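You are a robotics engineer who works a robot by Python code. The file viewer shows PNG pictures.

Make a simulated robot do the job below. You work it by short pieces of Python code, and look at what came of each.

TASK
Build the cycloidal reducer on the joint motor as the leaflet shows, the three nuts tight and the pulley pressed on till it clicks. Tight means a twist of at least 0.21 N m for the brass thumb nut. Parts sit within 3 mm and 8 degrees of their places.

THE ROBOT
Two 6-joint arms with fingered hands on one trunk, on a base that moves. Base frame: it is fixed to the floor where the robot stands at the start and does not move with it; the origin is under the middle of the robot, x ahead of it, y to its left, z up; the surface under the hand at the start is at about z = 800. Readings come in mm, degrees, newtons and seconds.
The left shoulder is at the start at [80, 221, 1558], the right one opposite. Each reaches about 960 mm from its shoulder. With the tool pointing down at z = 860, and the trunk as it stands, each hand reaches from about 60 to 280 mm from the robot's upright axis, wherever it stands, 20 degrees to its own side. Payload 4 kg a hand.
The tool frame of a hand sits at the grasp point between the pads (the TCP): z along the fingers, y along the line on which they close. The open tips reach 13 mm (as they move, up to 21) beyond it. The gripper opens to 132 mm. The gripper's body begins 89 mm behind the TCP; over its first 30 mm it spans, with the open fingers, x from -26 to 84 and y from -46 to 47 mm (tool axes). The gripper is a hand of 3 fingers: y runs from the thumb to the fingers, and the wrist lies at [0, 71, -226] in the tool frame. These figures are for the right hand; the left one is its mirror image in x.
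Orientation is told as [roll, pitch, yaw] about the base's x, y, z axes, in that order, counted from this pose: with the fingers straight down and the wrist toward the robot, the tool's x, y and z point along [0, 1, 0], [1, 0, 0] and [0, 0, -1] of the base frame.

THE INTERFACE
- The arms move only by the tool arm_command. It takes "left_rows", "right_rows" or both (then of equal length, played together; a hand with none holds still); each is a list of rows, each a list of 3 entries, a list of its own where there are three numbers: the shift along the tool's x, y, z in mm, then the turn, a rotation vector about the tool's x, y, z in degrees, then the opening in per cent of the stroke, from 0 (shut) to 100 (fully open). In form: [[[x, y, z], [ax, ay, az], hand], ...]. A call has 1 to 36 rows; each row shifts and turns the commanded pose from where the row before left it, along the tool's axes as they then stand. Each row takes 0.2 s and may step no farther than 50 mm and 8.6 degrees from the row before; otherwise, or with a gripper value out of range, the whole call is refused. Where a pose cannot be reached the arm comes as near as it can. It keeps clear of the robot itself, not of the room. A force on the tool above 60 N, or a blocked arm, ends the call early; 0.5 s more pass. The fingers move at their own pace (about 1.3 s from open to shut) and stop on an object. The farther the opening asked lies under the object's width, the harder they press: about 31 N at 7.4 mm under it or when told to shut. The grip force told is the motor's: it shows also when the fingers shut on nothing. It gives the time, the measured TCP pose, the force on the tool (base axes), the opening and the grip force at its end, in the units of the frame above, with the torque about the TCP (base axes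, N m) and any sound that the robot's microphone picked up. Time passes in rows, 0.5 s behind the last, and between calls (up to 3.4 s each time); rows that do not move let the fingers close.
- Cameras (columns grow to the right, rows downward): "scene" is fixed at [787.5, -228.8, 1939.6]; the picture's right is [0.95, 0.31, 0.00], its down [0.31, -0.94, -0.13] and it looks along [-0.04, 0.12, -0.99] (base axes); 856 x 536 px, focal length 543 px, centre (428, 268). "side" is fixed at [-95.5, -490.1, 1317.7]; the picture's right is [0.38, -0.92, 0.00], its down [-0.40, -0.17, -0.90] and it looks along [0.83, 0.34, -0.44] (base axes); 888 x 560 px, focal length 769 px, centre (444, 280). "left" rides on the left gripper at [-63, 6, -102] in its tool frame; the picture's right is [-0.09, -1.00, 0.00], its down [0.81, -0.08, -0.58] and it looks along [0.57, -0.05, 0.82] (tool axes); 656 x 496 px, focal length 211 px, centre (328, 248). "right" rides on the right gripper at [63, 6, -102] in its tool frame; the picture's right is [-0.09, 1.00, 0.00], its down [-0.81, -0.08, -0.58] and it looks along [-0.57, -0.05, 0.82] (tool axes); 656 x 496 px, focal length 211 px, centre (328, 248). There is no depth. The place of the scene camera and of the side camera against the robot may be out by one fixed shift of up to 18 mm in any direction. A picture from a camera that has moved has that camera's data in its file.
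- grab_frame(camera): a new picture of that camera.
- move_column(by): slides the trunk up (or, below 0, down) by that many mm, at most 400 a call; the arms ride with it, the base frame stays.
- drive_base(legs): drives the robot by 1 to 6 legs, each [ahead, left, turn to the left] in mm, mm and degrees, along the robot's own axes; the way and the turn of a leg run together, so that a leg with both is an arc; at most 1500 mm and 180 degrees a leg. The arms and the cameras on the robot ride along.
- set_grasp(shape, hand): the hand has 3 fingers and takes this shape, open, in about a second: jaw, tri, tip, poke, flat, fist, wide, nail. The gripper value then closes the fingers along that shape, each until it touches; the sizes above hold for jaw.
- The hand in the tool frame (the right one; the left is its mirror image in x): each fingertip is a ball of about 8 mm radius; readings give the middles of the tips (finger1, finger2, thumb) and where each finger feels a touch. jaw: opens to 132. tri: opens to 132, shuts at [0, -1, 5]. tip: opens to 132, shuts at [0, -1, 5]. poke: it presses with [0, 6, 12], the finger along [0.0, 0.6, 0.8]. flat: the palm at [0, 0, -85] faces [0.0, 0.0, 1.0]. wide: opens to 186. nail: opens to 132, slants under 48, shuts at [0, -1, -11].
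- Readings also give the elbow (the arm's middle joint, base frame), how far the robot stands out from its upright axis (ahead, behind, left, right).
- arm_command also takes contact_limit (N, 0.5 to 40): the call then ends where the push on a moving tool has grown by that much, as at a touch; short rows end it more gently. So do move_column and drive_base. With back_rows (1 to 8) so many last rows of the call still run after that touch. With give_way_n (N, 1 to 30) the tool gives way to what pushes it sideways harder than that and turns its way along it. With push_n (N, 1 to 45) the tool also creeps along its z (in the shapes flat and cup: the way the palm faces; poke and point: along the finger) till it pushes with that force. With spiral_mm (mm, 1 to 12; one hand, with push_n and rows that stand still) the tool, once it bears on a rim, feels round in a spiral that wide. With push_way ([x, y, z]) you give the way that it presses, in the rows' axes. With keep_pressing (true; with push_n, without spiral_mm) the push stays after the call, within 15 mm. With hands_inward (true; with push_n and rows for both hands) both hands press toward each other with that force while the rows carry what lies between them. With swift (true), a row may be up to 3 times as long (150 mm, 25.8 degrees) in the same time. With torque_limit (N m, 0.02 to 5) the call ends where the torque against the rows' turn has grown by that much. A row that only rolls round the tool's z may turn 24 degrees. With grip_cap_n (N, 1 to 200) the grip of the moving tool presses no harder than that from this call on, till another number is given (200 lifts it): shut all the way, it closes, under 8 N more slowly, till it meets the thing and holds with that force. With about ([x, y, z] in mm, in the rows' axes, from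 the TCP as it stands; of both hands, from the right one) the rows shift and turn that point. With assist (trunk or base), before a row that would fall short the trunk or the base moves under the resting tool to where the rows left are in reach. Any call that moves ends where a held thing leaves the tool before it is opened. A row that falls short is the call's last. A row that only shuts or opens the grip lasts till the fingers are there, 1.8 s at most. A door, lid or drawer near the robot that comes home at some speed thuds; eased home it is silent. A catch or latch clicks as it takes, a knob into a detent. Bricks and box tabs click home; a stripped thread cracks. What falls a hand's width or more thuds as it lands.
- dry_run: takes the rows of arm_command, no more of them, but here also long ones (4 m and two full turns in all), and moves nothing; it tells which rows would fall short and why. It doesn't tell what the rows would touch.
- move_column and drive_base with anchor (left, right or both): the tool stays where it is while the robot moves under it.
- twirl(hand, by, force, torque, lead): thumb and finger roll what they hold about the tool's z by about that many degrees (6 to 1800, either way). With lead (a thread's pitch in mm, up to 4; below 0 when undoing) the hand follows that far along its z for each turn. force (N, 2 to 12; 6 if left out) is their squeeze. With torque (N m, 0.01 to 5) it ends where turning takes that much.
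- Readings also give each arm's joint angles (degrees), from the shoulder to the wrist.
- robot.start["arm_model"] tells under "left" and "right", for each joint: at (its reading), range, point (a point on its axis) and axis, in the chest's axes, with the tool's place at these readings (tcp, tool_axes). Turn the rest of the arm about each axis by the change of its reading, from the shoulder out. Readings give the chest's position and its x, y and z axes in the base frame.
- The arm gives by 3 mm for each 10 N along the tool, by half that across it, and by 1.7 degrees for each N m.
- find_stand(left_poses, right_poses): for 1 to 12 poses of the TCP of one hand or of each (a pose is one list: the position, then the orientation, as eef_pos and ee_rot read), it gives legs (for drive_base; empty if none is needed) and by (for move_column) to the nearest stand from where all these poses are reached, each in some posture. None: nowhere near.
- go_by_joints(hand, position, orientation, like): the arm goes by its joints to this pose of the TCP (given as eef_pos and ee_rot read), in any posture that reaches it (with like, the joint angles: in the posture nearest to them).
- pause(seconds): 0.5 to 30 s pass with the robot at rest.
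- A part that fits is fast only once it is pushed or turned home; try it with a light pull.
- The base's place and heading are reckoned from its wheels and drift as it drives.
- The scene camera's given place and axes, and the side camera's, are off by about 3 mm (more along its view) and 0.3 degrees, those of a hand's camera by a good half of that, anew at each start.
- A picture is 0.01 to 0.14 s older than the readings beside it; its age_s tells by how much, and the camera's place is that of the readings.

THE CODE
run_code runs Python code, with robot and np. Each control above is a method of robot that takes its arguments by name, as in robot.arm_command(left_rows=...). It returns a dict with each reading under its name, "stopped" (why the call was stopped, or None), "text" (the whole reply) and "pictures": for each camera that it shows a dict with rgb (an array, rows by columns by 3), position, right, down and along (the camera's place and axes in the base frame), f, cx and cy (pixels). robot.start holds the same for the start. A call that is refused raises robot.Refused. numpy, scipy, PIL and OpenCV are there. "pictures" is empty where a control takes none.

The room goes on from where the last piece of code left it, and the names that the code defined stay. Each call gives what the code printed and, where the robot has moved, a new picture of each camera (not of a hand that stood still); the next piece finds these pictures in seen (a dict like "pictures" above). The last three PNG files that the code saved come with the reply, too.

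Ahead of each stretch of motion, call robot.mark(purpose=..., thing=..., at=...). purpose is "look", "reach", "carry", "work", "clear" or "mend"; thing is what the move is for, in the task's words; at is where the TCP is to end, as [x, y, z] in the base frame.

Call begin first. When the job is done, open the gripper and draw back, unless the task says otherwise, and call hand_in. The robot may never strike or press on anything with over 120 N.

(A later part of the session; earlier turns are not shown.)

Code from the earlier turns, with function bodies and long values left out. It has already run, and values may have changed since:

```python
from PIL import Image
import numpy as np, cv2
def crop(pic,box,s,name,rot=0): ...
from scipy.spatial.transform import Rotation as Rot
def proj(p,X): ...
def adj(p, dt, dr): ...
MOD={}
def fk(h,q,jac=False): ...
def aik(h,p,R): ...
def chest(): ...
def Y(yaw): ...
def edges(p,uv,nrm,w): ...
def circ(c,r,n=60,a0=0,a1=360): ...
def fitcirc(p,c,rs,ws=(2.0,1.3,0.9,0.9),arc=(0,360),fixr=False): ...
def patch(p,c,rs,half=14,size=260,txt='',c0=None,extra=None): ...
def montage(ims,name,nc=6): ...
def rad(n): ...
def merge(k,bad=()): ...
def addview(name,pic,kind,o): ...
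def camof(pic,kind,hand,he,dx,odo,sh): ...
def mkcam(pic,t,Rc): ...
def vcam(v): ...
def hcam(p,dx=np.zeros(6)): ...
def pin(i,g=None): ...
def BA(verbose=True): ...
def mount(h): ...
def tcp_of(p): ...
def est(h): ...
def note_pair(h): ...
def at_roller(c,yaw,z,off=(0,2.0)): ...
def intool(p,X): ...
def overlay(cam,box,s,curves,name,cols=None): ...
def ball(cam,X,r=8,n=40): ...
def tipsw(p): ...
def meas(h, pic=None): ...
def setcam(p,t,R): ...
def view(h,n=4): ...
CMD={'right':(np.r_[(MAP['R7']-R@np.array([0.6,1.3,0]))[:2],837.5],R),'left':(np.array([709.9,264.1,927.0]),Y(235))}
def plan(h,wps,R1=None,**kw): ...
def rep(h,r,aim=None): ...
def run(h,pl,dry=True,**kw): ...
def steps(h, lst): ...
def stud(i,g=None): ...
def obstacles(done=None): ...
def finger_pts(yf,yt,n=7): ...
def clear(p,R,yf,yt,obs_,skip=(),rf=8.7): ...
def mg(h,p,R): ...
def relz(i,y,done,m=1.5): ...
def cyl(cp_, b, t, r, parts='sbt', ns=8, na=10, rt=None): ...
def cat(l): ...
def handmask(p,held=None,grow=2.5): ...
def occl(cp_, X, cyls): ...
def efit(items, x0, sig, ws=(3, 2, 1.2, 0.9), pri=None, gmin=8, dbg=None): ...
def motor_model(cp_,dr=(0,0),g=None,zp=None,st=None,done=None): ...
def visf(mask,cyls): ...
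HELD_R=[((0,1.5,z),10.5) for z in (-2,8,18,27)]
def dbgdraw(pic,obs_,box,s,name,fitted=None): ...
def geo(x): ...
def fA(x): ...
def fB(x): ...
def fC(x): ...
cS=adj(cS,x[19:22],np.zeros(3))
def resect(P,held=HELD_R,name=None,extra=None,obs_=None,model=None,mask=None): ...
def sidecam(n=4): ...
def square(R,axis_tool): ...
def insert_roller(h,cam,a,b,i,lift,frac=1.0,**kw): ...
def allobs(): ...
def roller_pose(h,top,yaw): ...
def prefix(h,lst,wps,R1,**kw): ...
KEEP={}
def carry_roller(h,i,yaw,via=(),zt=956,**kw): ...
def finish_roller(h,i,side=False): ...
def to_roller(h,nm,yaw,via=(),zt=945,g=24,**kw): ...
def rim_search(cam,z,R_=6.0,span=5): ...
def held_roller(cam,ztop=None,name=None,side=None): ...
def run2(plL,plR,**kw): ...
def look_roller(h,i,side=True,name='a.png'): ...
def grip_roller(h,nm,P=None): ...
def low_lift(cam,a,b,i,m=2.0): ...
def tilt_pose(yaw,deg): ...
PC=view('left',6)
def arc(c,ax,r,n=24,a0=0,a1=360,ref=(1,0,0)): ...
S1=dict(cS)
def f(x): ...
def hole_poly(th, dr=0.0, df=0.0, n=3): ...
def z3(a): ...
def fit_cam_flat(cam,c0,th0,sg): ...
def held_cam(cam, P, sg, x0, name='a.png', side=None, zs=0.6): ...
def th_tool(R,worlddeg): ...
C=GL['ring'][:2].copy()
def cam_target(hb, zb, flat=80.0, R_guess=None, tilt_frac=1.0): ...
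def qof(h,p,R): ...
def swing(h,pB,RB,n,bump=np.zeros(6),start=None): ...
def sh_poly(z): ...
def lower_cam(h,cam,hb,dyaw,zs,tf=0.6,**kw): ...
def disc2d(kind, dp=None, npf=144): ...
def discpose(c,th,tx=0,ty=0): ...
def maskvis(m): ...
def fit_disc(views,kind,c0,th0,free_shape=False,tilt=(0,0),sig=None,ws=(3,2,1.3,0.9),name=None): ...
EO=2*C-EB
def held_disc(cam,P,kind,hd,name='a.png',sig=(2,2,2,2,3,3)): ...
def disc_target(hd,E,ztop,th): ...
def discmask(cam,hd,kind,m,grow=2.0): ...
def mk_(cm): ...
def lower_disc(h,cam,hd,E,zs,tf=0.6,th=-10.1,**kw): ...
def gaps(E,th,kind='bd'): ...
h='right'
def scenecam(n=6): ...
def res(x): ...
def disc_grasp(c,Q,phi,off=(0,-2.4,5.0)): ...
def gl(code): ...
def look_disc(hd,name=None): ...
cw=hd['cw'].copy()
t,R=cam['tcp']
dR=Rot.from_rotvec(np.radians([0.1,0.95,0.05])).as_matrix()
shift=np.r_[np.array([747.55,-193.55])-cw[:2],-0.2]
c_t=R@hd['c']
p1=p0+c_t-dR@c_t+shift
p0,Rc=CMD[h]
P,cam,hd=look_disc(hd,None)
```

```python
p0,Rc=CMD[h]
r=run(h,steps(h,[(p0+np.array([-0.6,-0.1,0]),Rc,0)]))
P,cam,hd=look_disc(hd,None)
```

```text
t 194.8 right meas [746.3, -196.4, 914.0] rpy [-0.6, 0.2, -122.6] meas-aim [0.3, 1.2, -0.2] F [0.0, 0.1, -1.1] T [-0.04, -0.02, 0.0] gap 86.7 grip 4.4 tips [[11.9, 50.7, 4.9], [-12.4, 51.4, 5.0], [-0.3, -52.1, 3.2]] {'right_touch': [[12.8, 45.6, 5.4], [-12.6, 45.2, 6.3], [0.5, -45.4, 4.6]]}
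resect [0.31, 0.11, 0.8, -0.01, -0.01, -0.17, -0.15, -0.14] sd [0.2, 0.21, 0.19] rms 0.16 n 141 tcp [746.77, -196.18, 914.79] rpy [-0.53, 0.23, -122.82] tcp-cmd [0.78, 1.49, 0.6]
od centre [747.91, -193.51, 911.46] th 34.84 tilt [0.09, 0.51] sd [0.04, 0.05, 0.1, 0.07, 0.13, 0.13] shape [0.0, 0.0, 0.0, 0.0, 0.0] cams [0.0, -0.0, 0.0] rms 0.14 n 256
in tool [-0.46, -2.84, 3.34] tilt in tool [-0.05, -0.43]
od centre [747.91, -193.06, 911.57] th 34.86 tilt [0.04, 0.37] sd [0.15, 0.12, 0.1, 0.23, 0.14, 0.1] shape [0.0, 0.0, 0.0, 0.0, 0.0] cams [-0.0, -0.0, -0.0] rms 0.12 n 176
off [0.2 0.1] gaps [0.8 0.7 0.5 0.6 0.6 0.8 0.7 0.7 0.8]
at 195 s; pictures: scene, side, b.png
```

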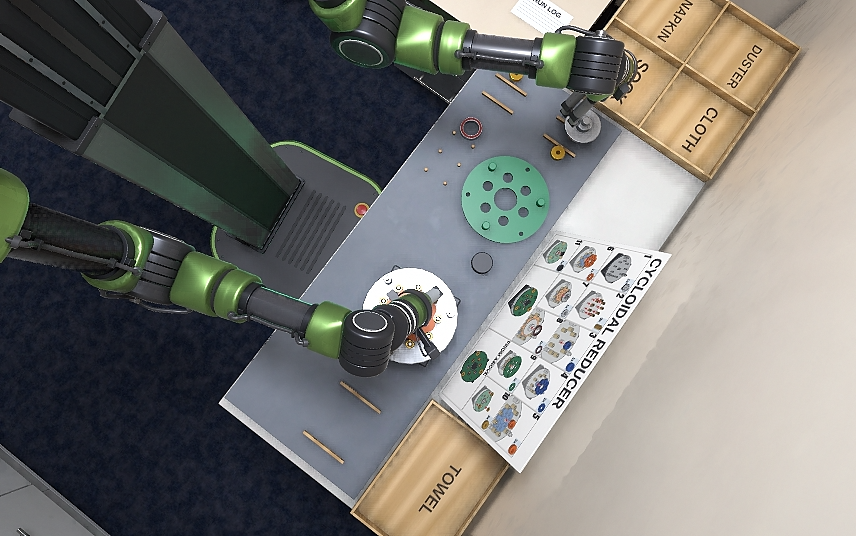

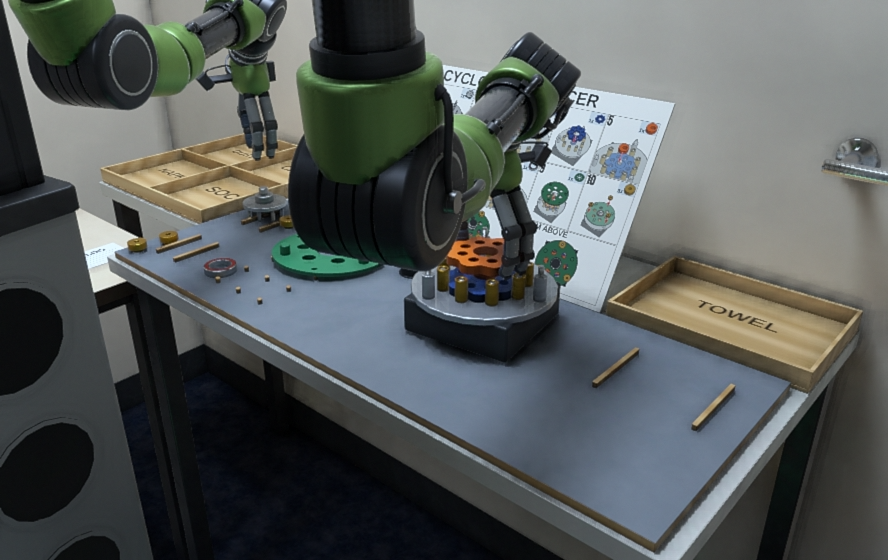

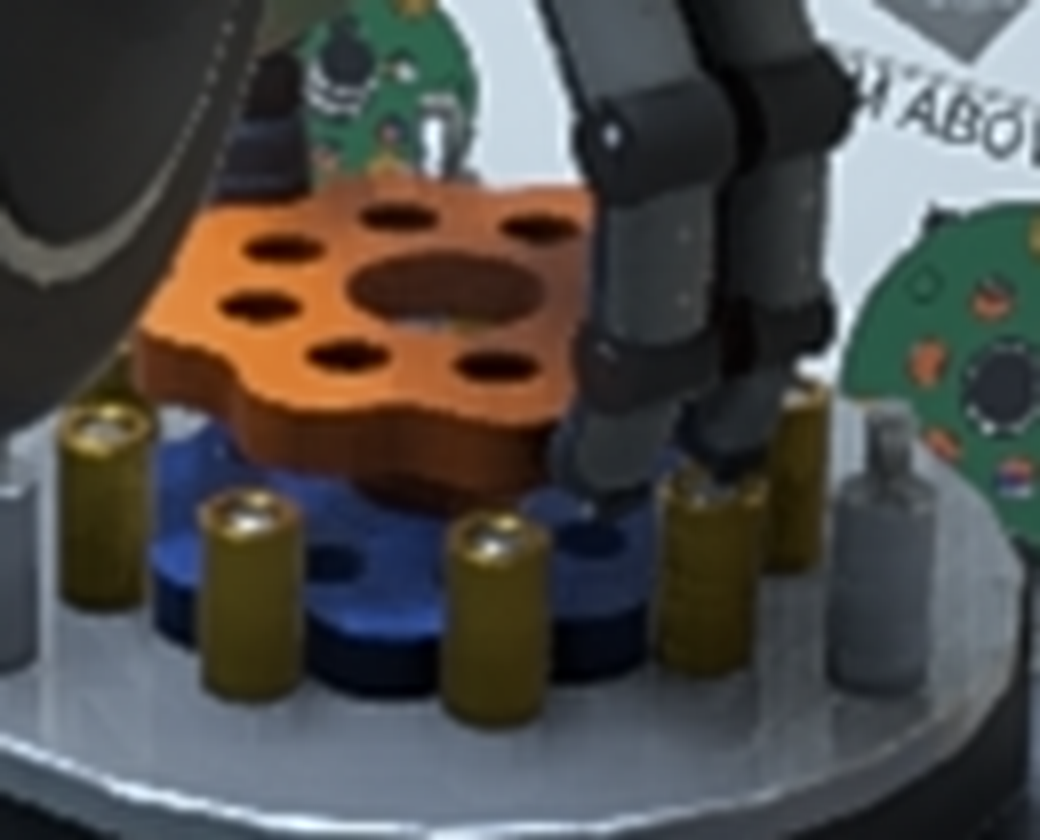

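```python
robot.mark(purpose='clear',thing='orange disc',at=[float(x) for x in CMD[h][0]+[0,0,30]])
r=run(h,steps(h,[(None,None,70)]))
print([l for l in r['text'].split('\n') if 'sound' in l.lower() or 'heard' in l.lower()])
P=view(h); KEEP['od4']=P
cam=hcam(P); cam['tcp']=P['tcp']; t,R=P['tcp']
hs_=dict(c=R.T@(np.r_[EO,891.6]-t),Q=R.T@discpose([0,0,0],34.9)[1])
cam=resect(P,mask=discmask(cam,hs_,'od',handmask(P,None)))
t,R=cam['tcp']; hs_=dict(c=R.T@(np.r_[EO,891.6]-t),Q=R.T@discpose([0,0,0],34.9)[1])
hs_=held_disc(cam,P,'od',hs_,name='a.png')
sd=sidecam(); crop(sd,(430,215,560,320),8,'b.png')
```

```text
t 195.6 right meas [746.2, -196.5, 914.4] rpy [-0.6, 0.4, -122.7] meas-aim [0.2, 1.2, 0.2] F [0.2, 0.1, -0.5] T [0.03, 0.02, 0.01] gap 91.3 grip 0.0 tips [[12.5, 54.3, 4.8], [-11.4, 53.4, 5.3], [0.2, -54.9, 3.9]] {'left_mean force': [-0.28, -0.03, -0.14], 'right_mean force': [0.19, 0.02, -0.46]}
[]
resect [-0.24, 0.05, 1.0, -0.03, -0.01, -0.24, -0.24, -0.16] sd [0.19, 0.19, 0.16] rms 0.17 n 222 tcp [746.15, -196.3, 915.33] rpy [-0.53, 0.35, -122.89] tcp-cmd [0.17, 1.37, 1.14]
od centre [747.76, -194.17, 891.75] th 34.44 tilt [-0.13, 0.04] sd [0.04, 0.05, 0.11, 0.07, 0.15, 0.16] shape [0.0, 0.0, 0.0, 0.0, 0.0] cams [-0.0, 0.0, -0.0] rms 0.16 n 283
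in tool [0.41, -2.51, 23.59] tilt in tool [-0.57, -0.48]
at 196 s; pictures: scene, right, side, a.png, b.png
```

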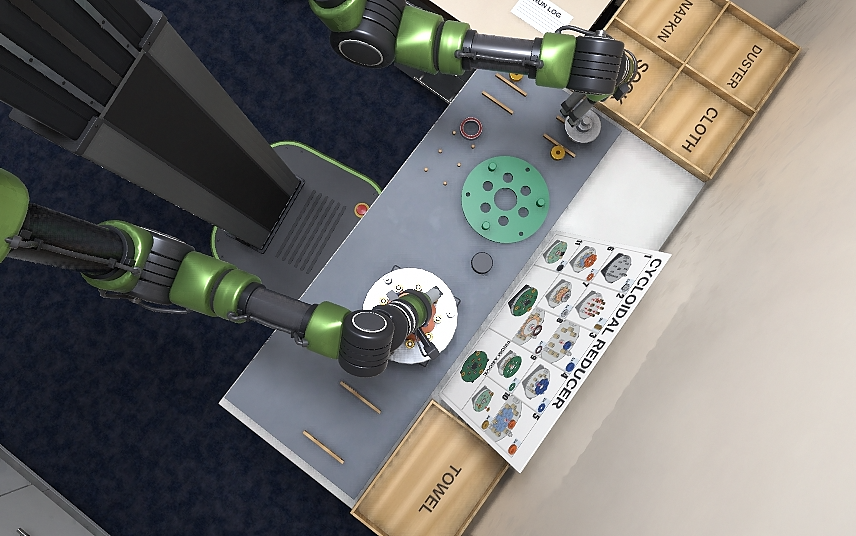

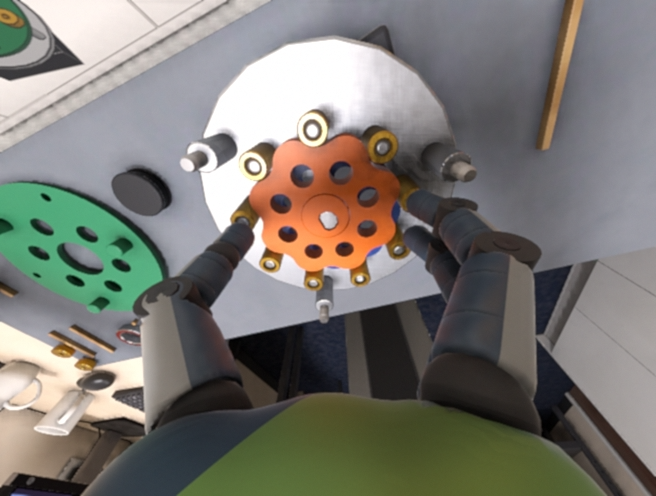

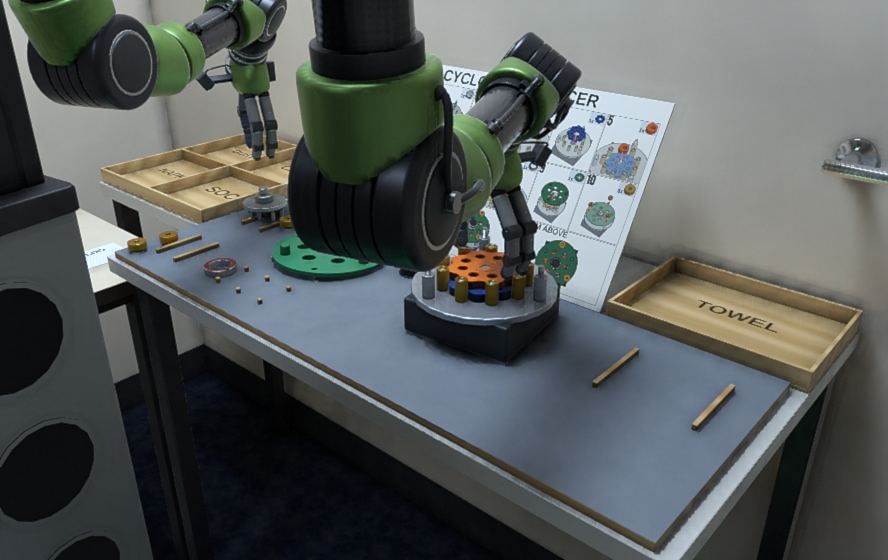

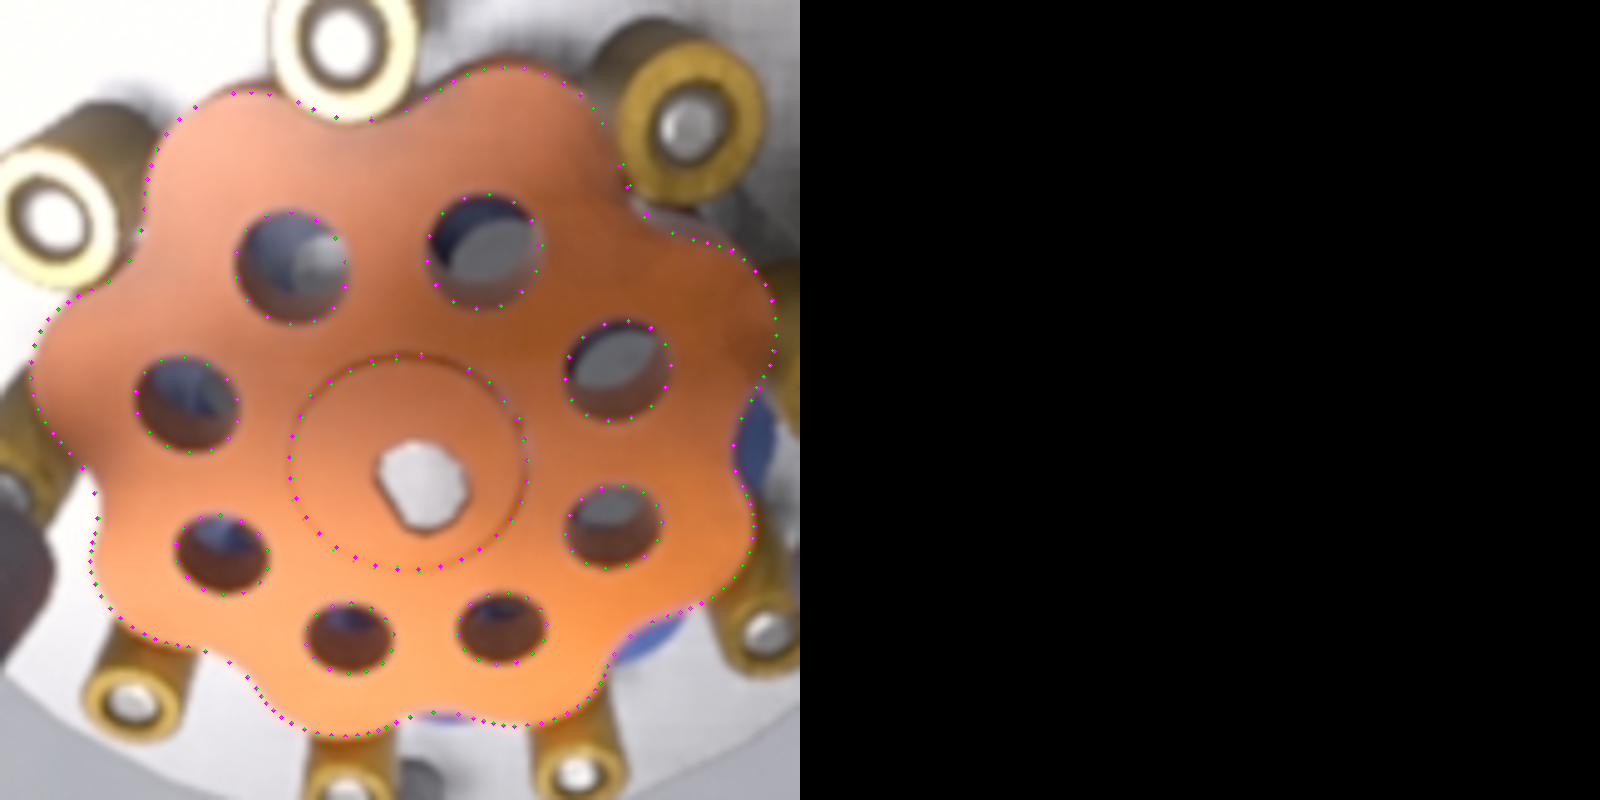

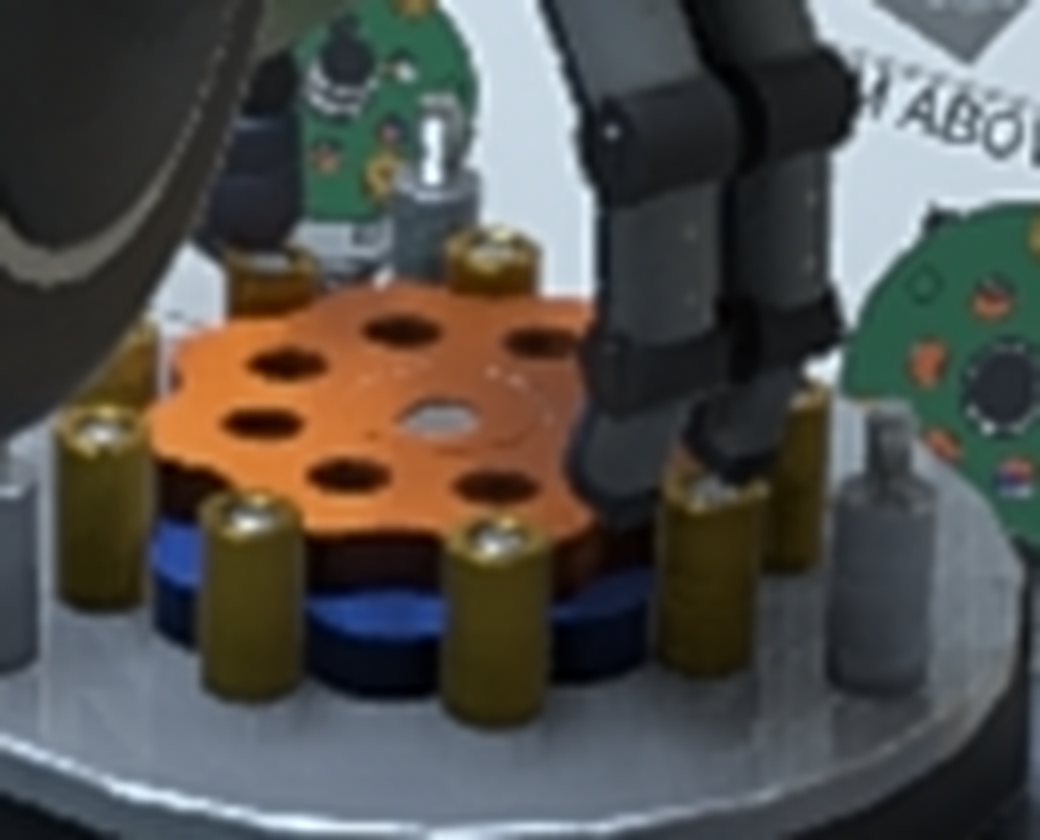

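```python
OD=dict(c=hs_['cw'],th=hs_['th'])
print(MOD['right'])
ims=[]
car=np.array([961.1,294.3,835])
for nm,pp in [('PC',PC),('R5',KEEP['R5']),('R4',KEEP['R4']),('R3',KEEP['R3'])]:
    cm=hcam(pp); u,v=proj(cm,car); d=np.linalg.norm(car-cm['position']); hs=int(211*60/d*1.2)+4
    print(nm,np.round(cm['position']),round(d),round(u),round(v))
    im=Image.fromarray(pp['rgb']).crop((int(u-hs),int(v-hs),int(u+hs),int(v+hs))).resize((700,700),Image.BICUBIC); ims.append(np.array(im))
montage(ims,'a.png',2)
sd=sidecam(10); crop(sd,(230,178,310,240),14,'b.png')
```

```text
{'at': array([   0. ,   38.7,   37.4,    0. , -116. ,    0. ]), 'ax': array([[ 0. ,  0. , -1. ],
       [ 0. , -1. , -0. ],
       [ 0. , -1. , -0. ],
       [ 1. ,  0. , -0.2],
       [ 0. , -1. ,  0. ],
       [-0.6,  0. , -0.8]]), 'pt': array([[  73.8, -220.9,  104. ],
       [  74.2, -220.9,    0.4],
       [ 339.3, -220.9, -267.5],
       [ 436.7, -220.9, -330.2],
       [ 662.7, -220.9, -385.1],
       [ 618. , -220.9, -439. ]]), 'tcp': array([ 593.4, -220.9, -611.1]), 'T': array([[ 0.,  1.,  0.],
       [ 1.,  0.,  0.],
       [ 0.,  0., -1.]]), 'rng': array([[-107.,  107.],
       [ -66.,  124.],
       [   2.,  147.],
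       [-164.,  164.],
       [-115.,  115.],
       [-172.,  172.]]), 'W': array([ 662.7, -220.9, -385.1]), 'wt': array([   0. ,   70.7, -225.6]), 'L1': np.float64(376.8931148216958), 'L2': np.float64(344.118177375157), 'el0': np.float64(25.317881619902543)}
PC [ 891.  321. 1046.] 224 344 187
R5 [823. 296. 941.] 174 371 314
R4 [823. 374. 939.] 190 243 317
R3 [776. 373. 938.] 226 296 359
at 196 s; pictures: a.png, b.png
```

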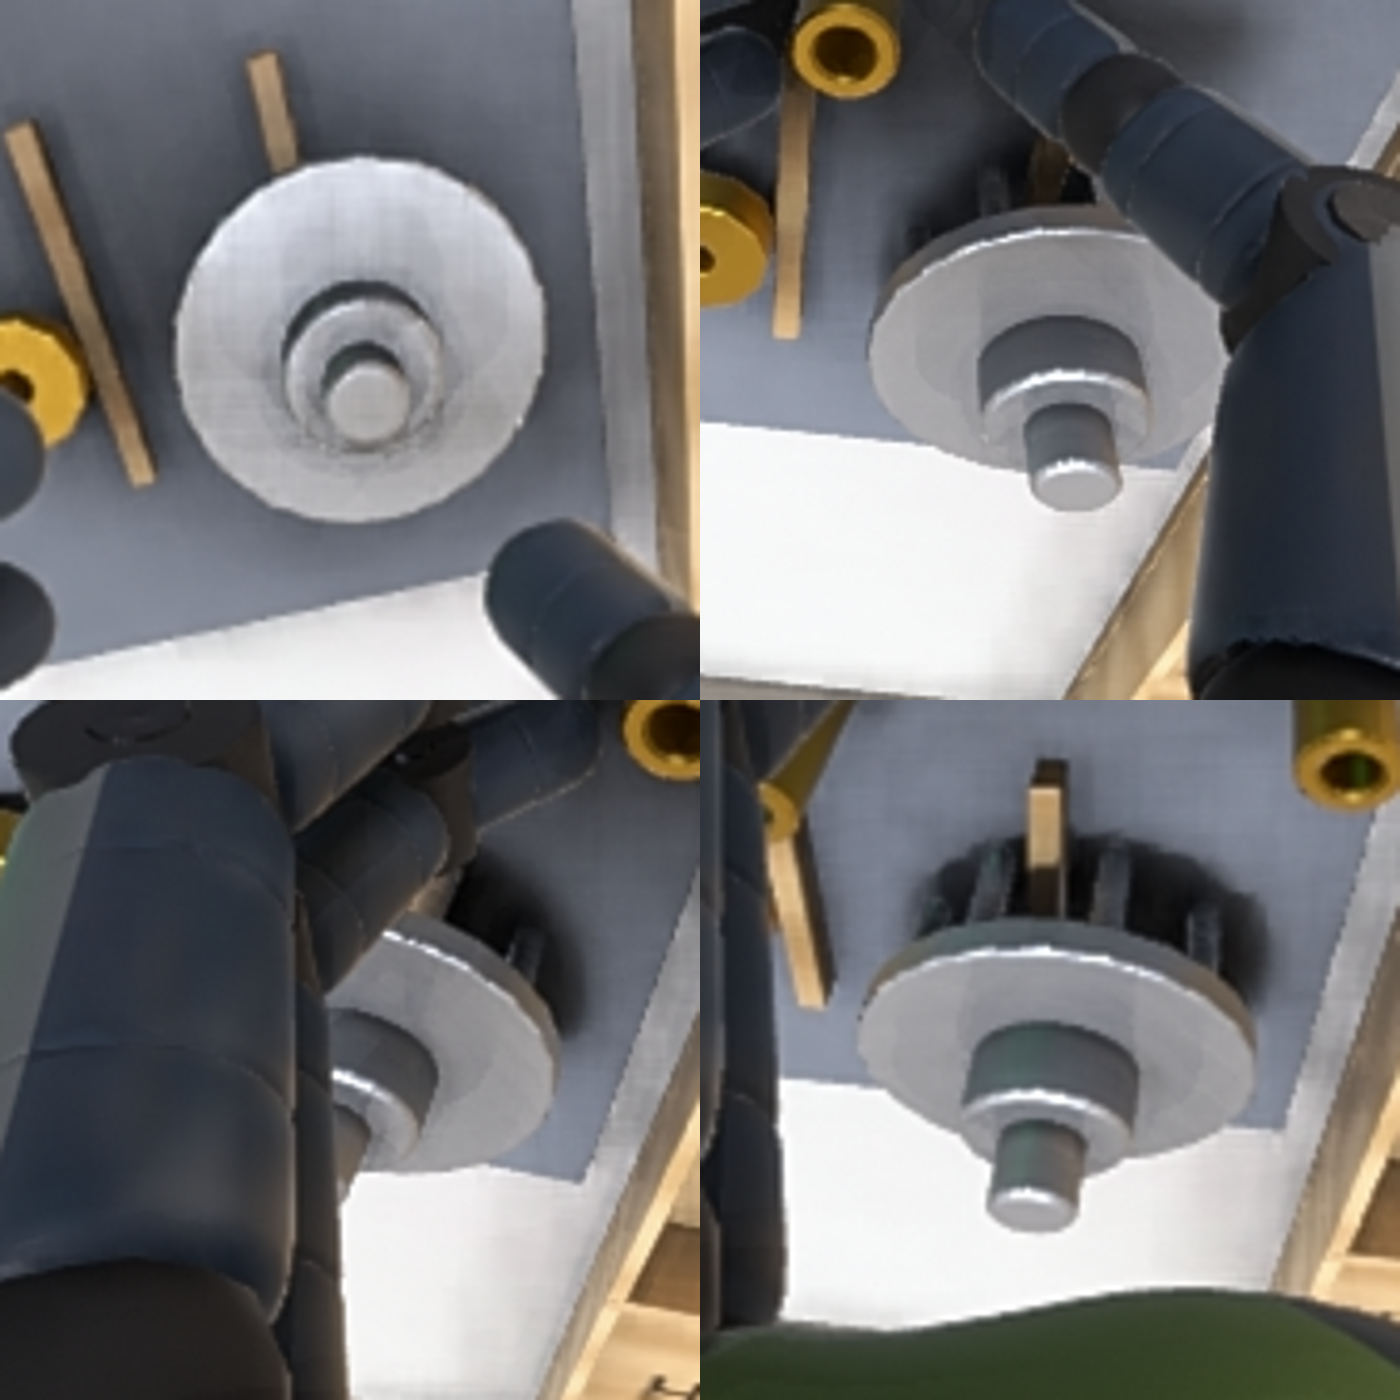

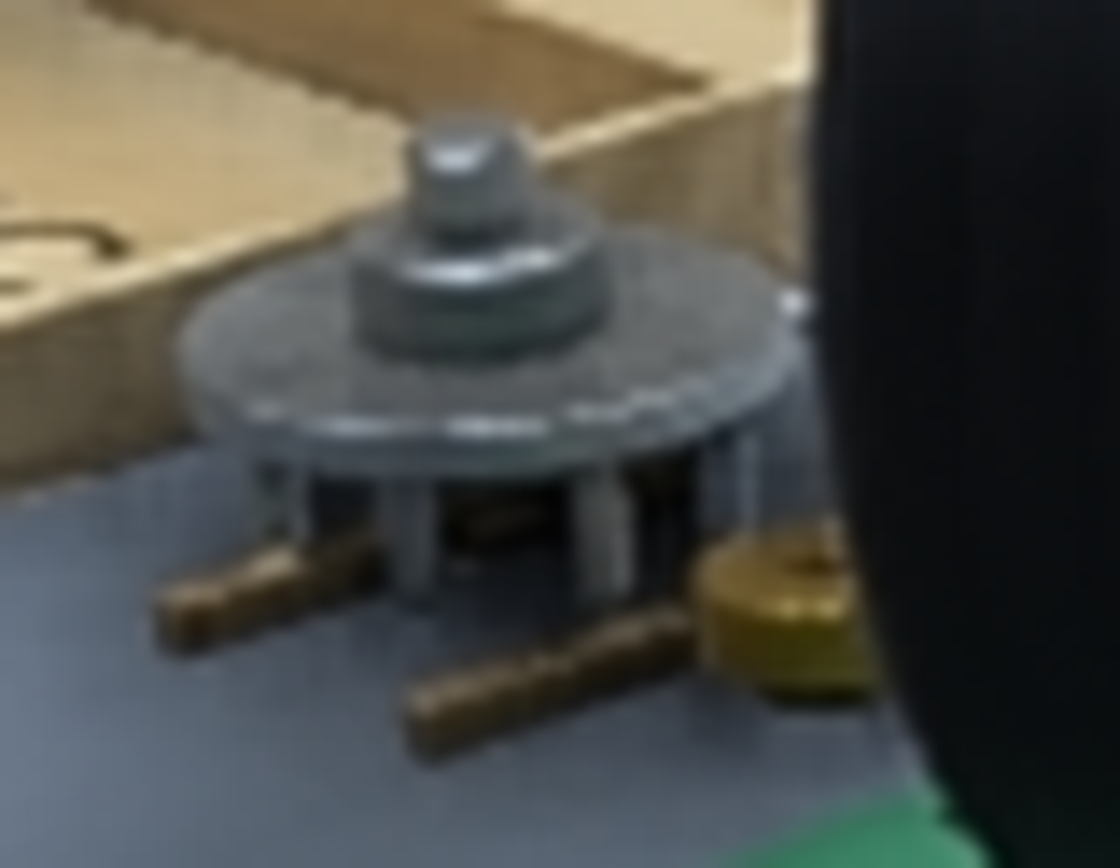

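```python
CP=dict(rp=38.,zb=24.,zt=29.,rh=15.,zh=39.,rs=7.,zs=51.5,rq=3.0,Rq=30.)
def car_model(cp_,c,Q,cp=CP,parts='PHSQ',qh=None):
    # c: centre of the plane of the pins' feet; Q: axes (a pin on +x)
    up=Q[:,2]; l=[]
    if 'P' in parts: l.append(cyl(cp_,c+up*cp['zb'],c+up*(cp['zt']-0.4),cp['rp'],'sbt',2,30))
    if 'H' in parts: l.append(cyl(cp_,c+up*cp['zt'],c+up*(cp['zh']-0.5),cp['rh'],'sbt',4,14))
    if 'S' in parts: l.append(cyl(cp_,c+up*cp['zh'],c+up*(cp['zs']-0.5),cp['rs'],'sbt',5,8))
    if 'Q' in parts:
        for k in range(8):
            b=c+Q@np.array([np.cos(k*np.pi/4),np.sin(k*np.pi/4),0])*cp['Rq']; l.append(cyl(cp_,b+up*2,b+up*cp['zb'],cp['rq'],'s',9))
    return cat(l)
def car_hidden(cp_,X,c,Q,cp=CP,mar=1.0):
    Xl=(X-c)@Q; cl=(cp_-c)@Q
    cyls=[(np.zeros(2),cp['rp']-1.5+mar,cp['zb'],cp['zt']-1.5),(np.zeros(2),cp['rh']-1.5+mar,cp['zt'],cp['zh']-1.5),(np.zeros(2),cp['rs']-1.5+mar,cp['zh'],cp['zs']-1.5)]
    D=cl-Xl; D/=np.linalg.norm(D,axis=1,keepdims=True); out=np.zeros(len(X),bool)
    for cc,r,z0,z1 in cyls:
        z1=z1+1.5; rr=np.linalg.norm(Xl[:,:2],axis=1)
        own=(np.abs(rr-(r+1.5-mar))<0.3)&(Xl[:,2]>z0-0.3)&(Xl[:,2]<z1+0.3)|(Xl[:,2]>z1-0.2)
        ta=np.maximum((z0-mar*0.5-Xl[:,2])/D[:,2],0); tb=(z1-Xl[:,2])/D[:,2]; d2=D[:,:2]
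        tc=np.clip(((-Xl[:,:2])*d2).sum(1)/(d2**2).sum(1),ta,np.maximum(ta,tb))
        out|=(np.linalg.norm(Xl[:,:2]+d2*tc[:,None],axis=1)<r+1.5)&(tb>ta)&~own
    return out
c0=np.array([961.1,294.3,810.3]); ims=[]
cams_=[hcam(KEEP['R3']),hcam(KEEP['R5']),hcam(PC),S1]
for k,cm in enumerate(cams_):
    Q=discpose(c0,-2)[1]; X,T=car_model(cm['position'],c0,Q); X=X[~car_hidden(cm['position'],X,c0,Q)]
    u,v=proj(cm,c0+[0,0,25]); d=np.linalg.norm(c0-cm['position']); hs=int(cm['f']*60/d*1.1)+4
    ims.append(cv2.resize(overlay(cm,(int(u-hs),int(v-hs),int(u)+hs,int(v)+hs),400/hs,[X],None),(800,800)))
montage(ims,'a.png',2)
```

```text
at 196 s; pictures: a.png
```

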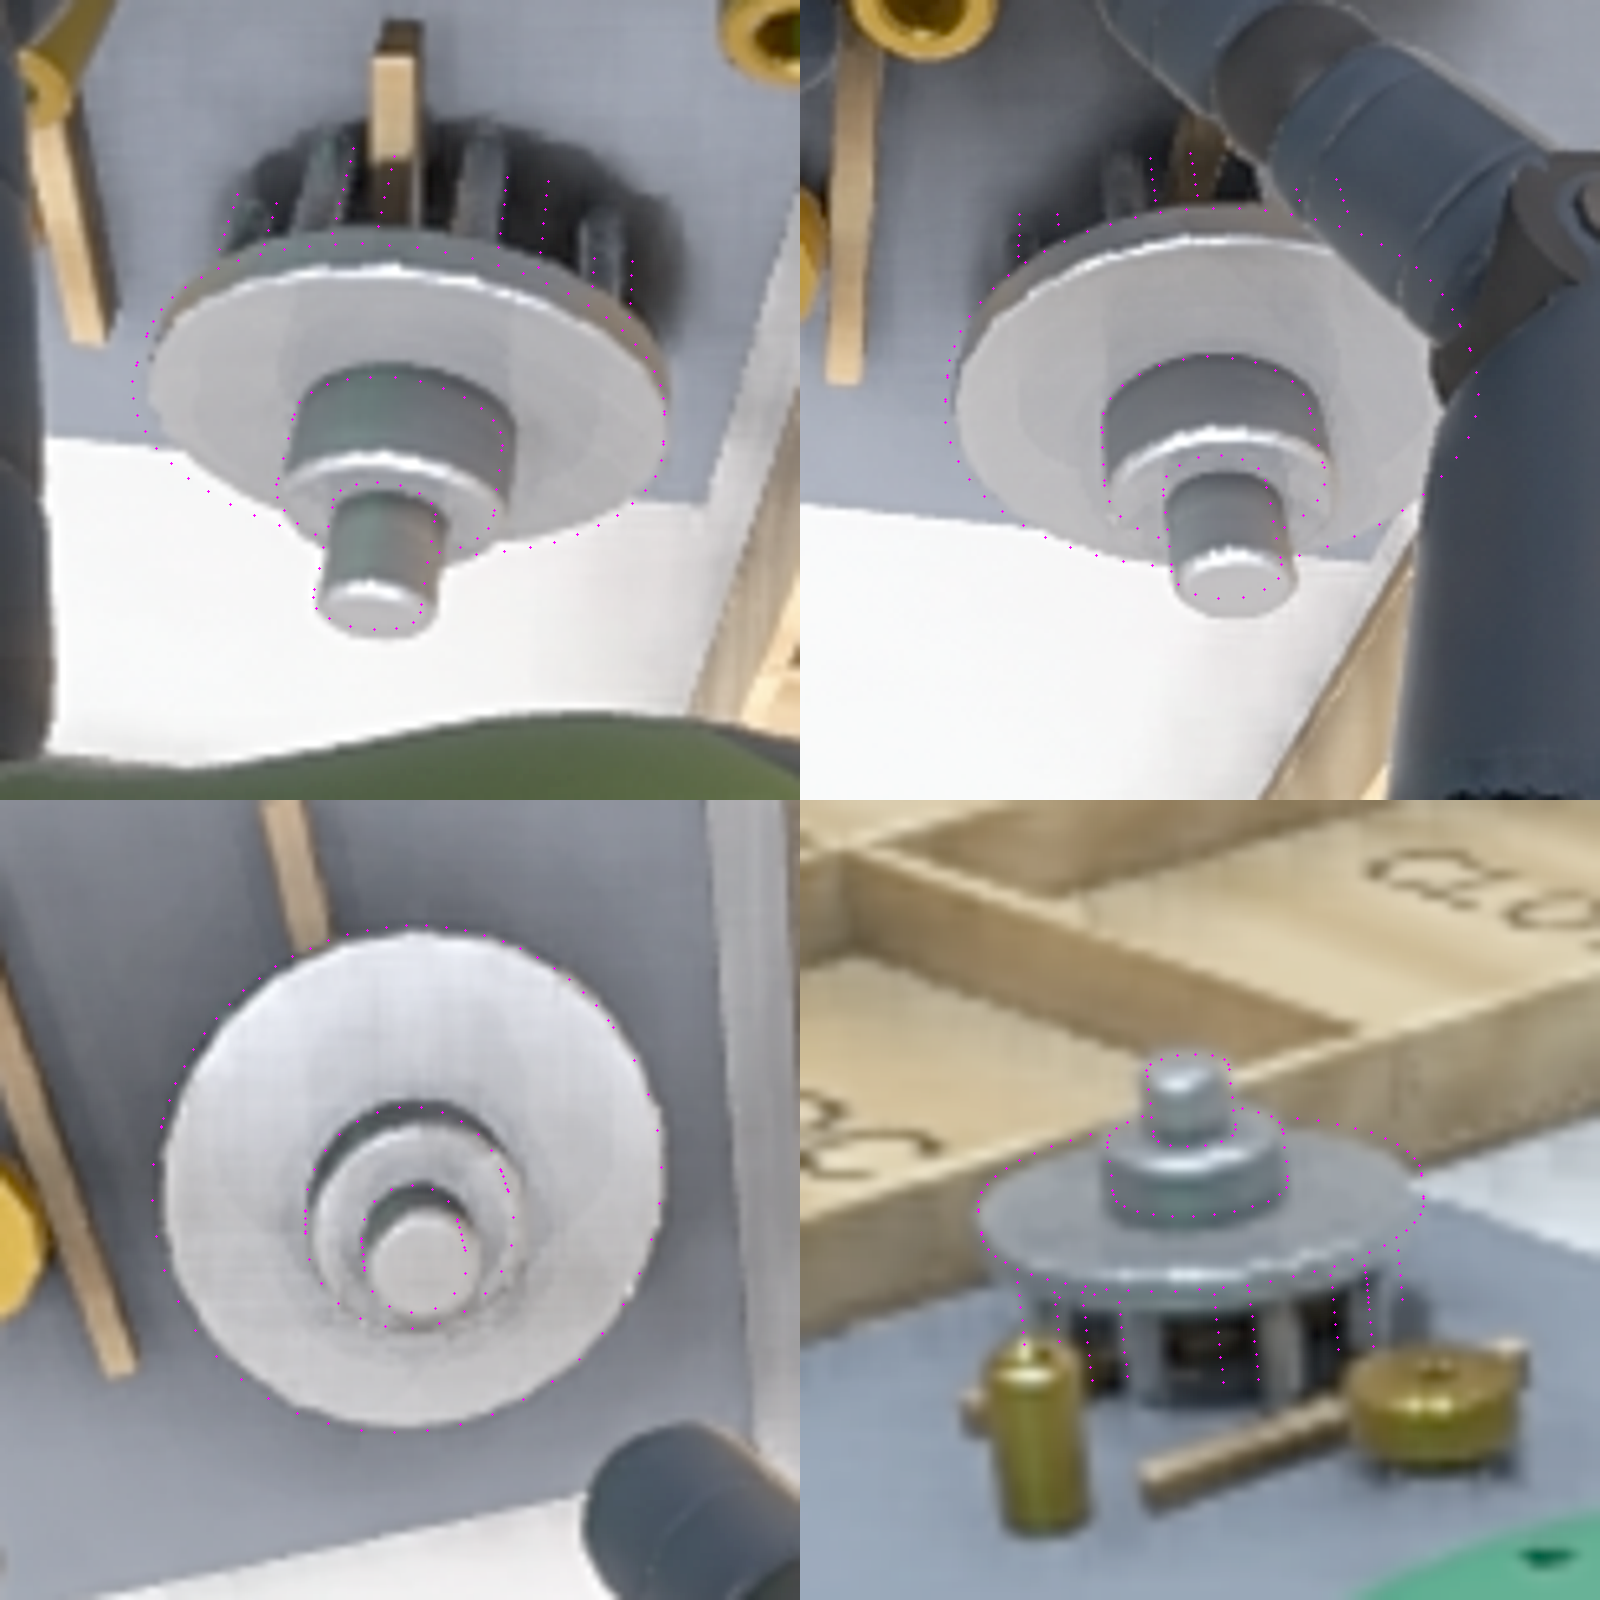

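```python
def fit_car(views,c0,th0,cp=None,keys=(),sig=(2,2,0.3,4,0.1,0.1),tilt=(0,0),ws=(2,1.5,1.0,0.8),name=None,parts='PHSQ',gmin=4,extra_vis=None):
    cp=dict(cp or CP); nk=len(keys); nv=len(views)
    def geom(x):
        q=dict(cp)
        for j,k in enumerate(keys): q[k]=cp[k]+x[6+j]
        c,Q=discpose(np.array(c0)+x[:3],th0+x[3],tilt[0]+x[4],tilt[1]+x[5]); return c,Q,q
    last={}
    def mkf(k):
        def f(x):
            c,Q,q=geom(x); cam=adj(views[k][0],x[6+nk+3*k:9+nk+3*k],np.zeros(3)); last[k]=(c,Q,q)
            return (cam,*car_model(cam['position'],c,Q,q,parts))
        return f
    def mkv(k):
        def vis(cam,X,uv):
            c,Q,q=last[k]; ok=~car_hidden(cam['position'],X,c,Q,q); m=views[k][1]
            if extra_vis is not None: ok&=extra_vis(cam,X)
            return ok if m is None else ok&(m[uv[:,1].astype(int),uv[:,0].astype(int)]==0)
        return vis
    items=[(v[0],mkf(k),mkv(k)) for k,v in enumerate(views)]
    sg=list(sig)+[1.0]*nk+sum([[v[2]]*3 for v in views],[]); dbg=[]
    x,sx,e,n=efit(items,np.zeros(len(sg)),sg,ws=ws,dbg=dbg,gmin=gmin); c,Q,q=geom(x)
    print('carrier foot',np.round(c,2).tolist(),'th %.2f'%(th0+x[3]),'tilt',np.round(np.array(tilt)+x[4:6],2).tolist(),'sd',np.round(sx[:6],2).tolist(),{k:round(float(q[k]),2) for k in keys},'cams',np.round(x[6+nk:],1).tolist(),'rms %.2f n %d'%(e,n))
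    if name:
        ims=[]
        for k,v in enumerate(views):
            cm,X,T=items[k][1](x); uv=proj(cm,X); u,w=((uv.min(0)+uv.max(0))/2).astype(int); hs=int((uv.max(0)-uv.min(0)).max()/2+6)
            ims.append(cv2.resize(dbgdraw(v[0],dbg[k],(u-hs,w-hs,u+hs,w+hs),330/hs,None,(cm,X,T)),(660,660)))
        montage(ims,name,min(3,len(ims)))
    return dict(c=c,Q=Q,th=th0+x[3],tl=np.array(tilt)+x[4:6],cp=q)
sdc=sidecam(12); m_s=np.zeros(sdc['rgb'].shape[:2],np.uint8); m_s[:,286:]=1; m_s[215:,278:]=1
vs=[(hcam(KEEP[k]),handmask(KEEP[k],HELD_R,1.5),1.0) for k in ('R3','R5','R4')]+[(hcam(PC),handmask(PC,None,1.5),0.8),(sdc,m_s,0.3),(scenecam(8),None,0.3)]
CP0=dict(CP,zb=22.3,zt=28.,rp=37.3,rh=15.3,rs=7.5,zh=40.,zs=52.5)
fc=fit_car(vs,[961.1,294.8,810.3],10,cp=CP0,keys=('rp','zb','zt','rh','zh','rs','zs','rq'),name='a.png')
```

```text
carrier foot [961.81, 295.61, 810.03] th 13.91 tilt [-0.01, -0.05] sd [0.27, 0.27, 0.27, 0.17, 0.08, 0.08] {'rp': 37.46, 'zb': 20.61, 'zt': 27.21, 'rh': 15.86, 'zh': 40.05, 'rs': 7.85, 'zs': 51.97, 'rq': 3.15} cams [-0.4, 0.4, -0.2, -0.3, 0.5, -1.5, -0.1, 0.2, -0.1, -0.4, 0.5, 0.3, 0.3, -0.1, 0.4, -0.2, -0.1, -0.1] rms 0.16 n 707
at 196 s; pictures: a.png
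```

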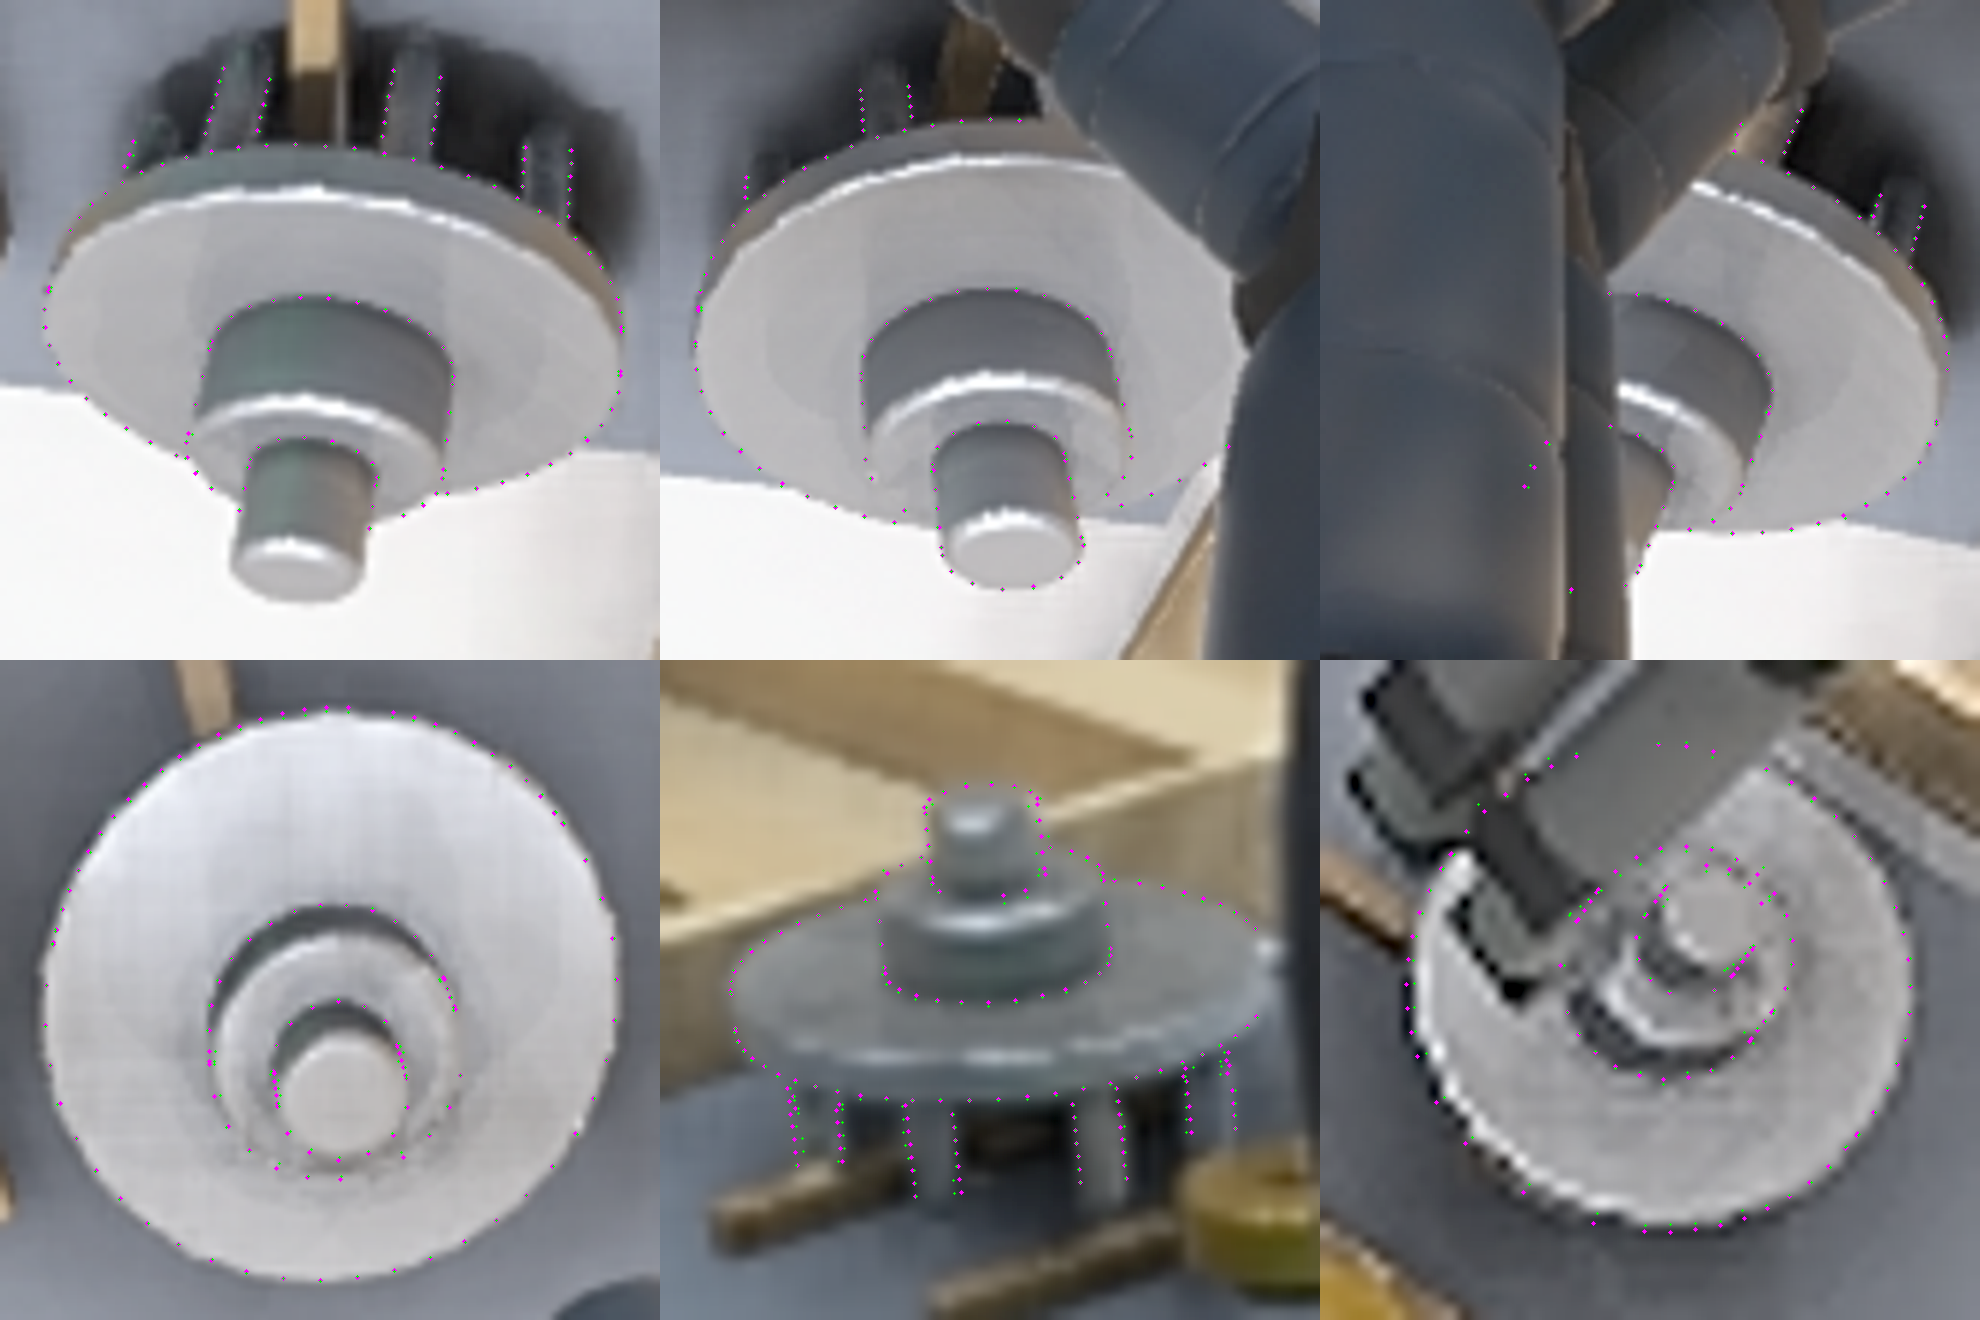

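```python
CP=fc['cp']; CP['rq']=3.05; CAR=fc
def armpts(h,p,R):
    c,M=chest(); q=aik(h,M.T@(np.array(p)-c),M.T@R)
    if not q: return None
    _,_,_,Pp=fk(h,q[0],True); W=c+Pp@M.T
    sh,el,f1,wr=W[1],W[2],W[3],W[4]
    return [(sh,el,68),(el,f1,68),(f1,wr,52),(wr,wr,62),(wr,p-R[:,2]*100,50),(p-R[:,2]*100,p,35)]
def segd(a,b,c,d,n=24):
    A_=np.linspace(a,b,n); v=d-c; L=v@v
    s=np.clip((A_-c)@v/L,0,1) if L>1e-9 else np.zeros(n)
    return np.linalg.norm(A_-(c+s[:,None]*v),axis=1).min()
def sightgap(h,p,R,targets):
    ap=armpts(h,np.array(p,float),R)
    if ap is None: return -999
    return min(segd(a,b,cS['position'],t)-r for a,b,r in ap for t in targets)
tg_=[np.r_[C+d,z] for d in ([0,0],[-30,85],[30,-85]) for z in (880,935)]
print('check od hover',sightgap('right',[706,-471,859],Y(215),tg_),'old park',sightgap('right',[540,-440,925],Y(85),tg_))
out=[]
for x_ in range(460,800,40):
  for y_ in range(-620,-330,40):
    for z_ in (900,950,1000):
      for yaw in range(170,260,15):
        p=np.array([x_,y_,z_],float); m_=mg('right',p,Y(yaw))
        if m_<12: continue
        out.append((round(sightgap('right',p,Y(yaw),tg_),0),x_,y_,z_,yaw,round(m_),round(np.linalg.norm(p[:2]-C))))
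out=[o for o in out if o[0]>-8]; out.sort(key=lambda o:o[-1])
for o in out[:40]: print(o)
```

```text
check od hover -43.62379271517837 old park -37.843486505471304
(np.float64(-4.0), 780, -340, 900, 245, 25, 151)
(np.float64(-2.0), 780, -340, 950, 245, 18, 151)
(np.float64(-4.0), 780, -340, 1000, 230, 21, 151)
(np.float64(1.0), 780, -340, 1000, 245, 12, 151)
(np.float64(1.0), 780, -380, 900, 245, 22, 190)
(np.float64(-6.0), 780, -380, 950, 230, 25, 190)
(np.float64(1.0), 780, -380, 950, 245, 16, 190)
(np.float64(-7.0), 780, -380, 1000, 215, 27, 190)
(np.float64(-3.0), 780, -380, 1000, 230, 19, 190)
(np.float64(-2.0), 780, -420, 900, 230, 29, 230)
(np.float64(8.0), 780, -420, 900, 245, 20, 230)
(np.float64(-1.0), 780, -420, 950, 230, 23, 230)
(np.float64(11.0), 780, -420, 950, 245, 14, 230)
(np.float64(-5.0), 780, -420, 1000, 215, 25, 230)
(np.float64(4.0), 780, -420, 1000, 230, 17, 230)
(np.float64(-5.0), 740, -460, 900, 245, 16, 267)
(np.float64(-4.0), 780, -460, 900, 215, 36, 269)
(np.float64(6.0), 780, -460, 900, 230, 28, 269)
(np.float64(18.0), 780, -460, 900, 245, 19, 269)
(np.float64(-1.0), 780, -460, 950, 215, 30, 269)
(np.float64(11.0), 780, -460, 950, 230, 21, 269)
(np.float64(20.0), 780, -460, 950, 245, 13, 269)
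(np.float64(-5.0), 780, -460, 1000, 200, 31, 269)
(np.float64(4.0), 780, -460, 1000, 215, 23, 269)
(np.float64(16.0), 780, -460, 1000, 230, 15, 269)
(np.float64(-6.0), 540, -380, 950, 170, 17, 277)
(np.float64(-6.0), 540, -380, 950, 185, 18, 277)
(np.float64(-6.0), 540, -380, 1000, 200, 12, 277)
(np.float64(-6.0), 540, -420, 1000, 170, 12, 305)
(np.float64(-5.0), 740, -500, 900, 230, 23, 307)
(np.float64(7.0), 740, -500, 900, 245, 14, 307)
(np.float64(0.0), 740, -500, 950, 230, 16, 307)
(np.float64(-4.0), 740, -500, 1000, 215, 19, 307)
(np.float64(-3.0), 780, -500, 900, 200, 44, 309)
(np.float64(6.0), 780, -500, 900, 215, 35, 309)
(np.float64(18.0), 780, -500, 900, 230, 26, 309)
(np.float64(34.0), 780, -500, 900, 245, 18, 309)
(np.float64(-6.0), 780, -500, 950, 185, 33, 309)
(np.float64(2.0), 780, -500, 950, 200, 37, 309)
(np.float64(10.0), 780, -500, 950, 215, 29, 309)
at 196 s; pictures: none, as the robot has not moved
```

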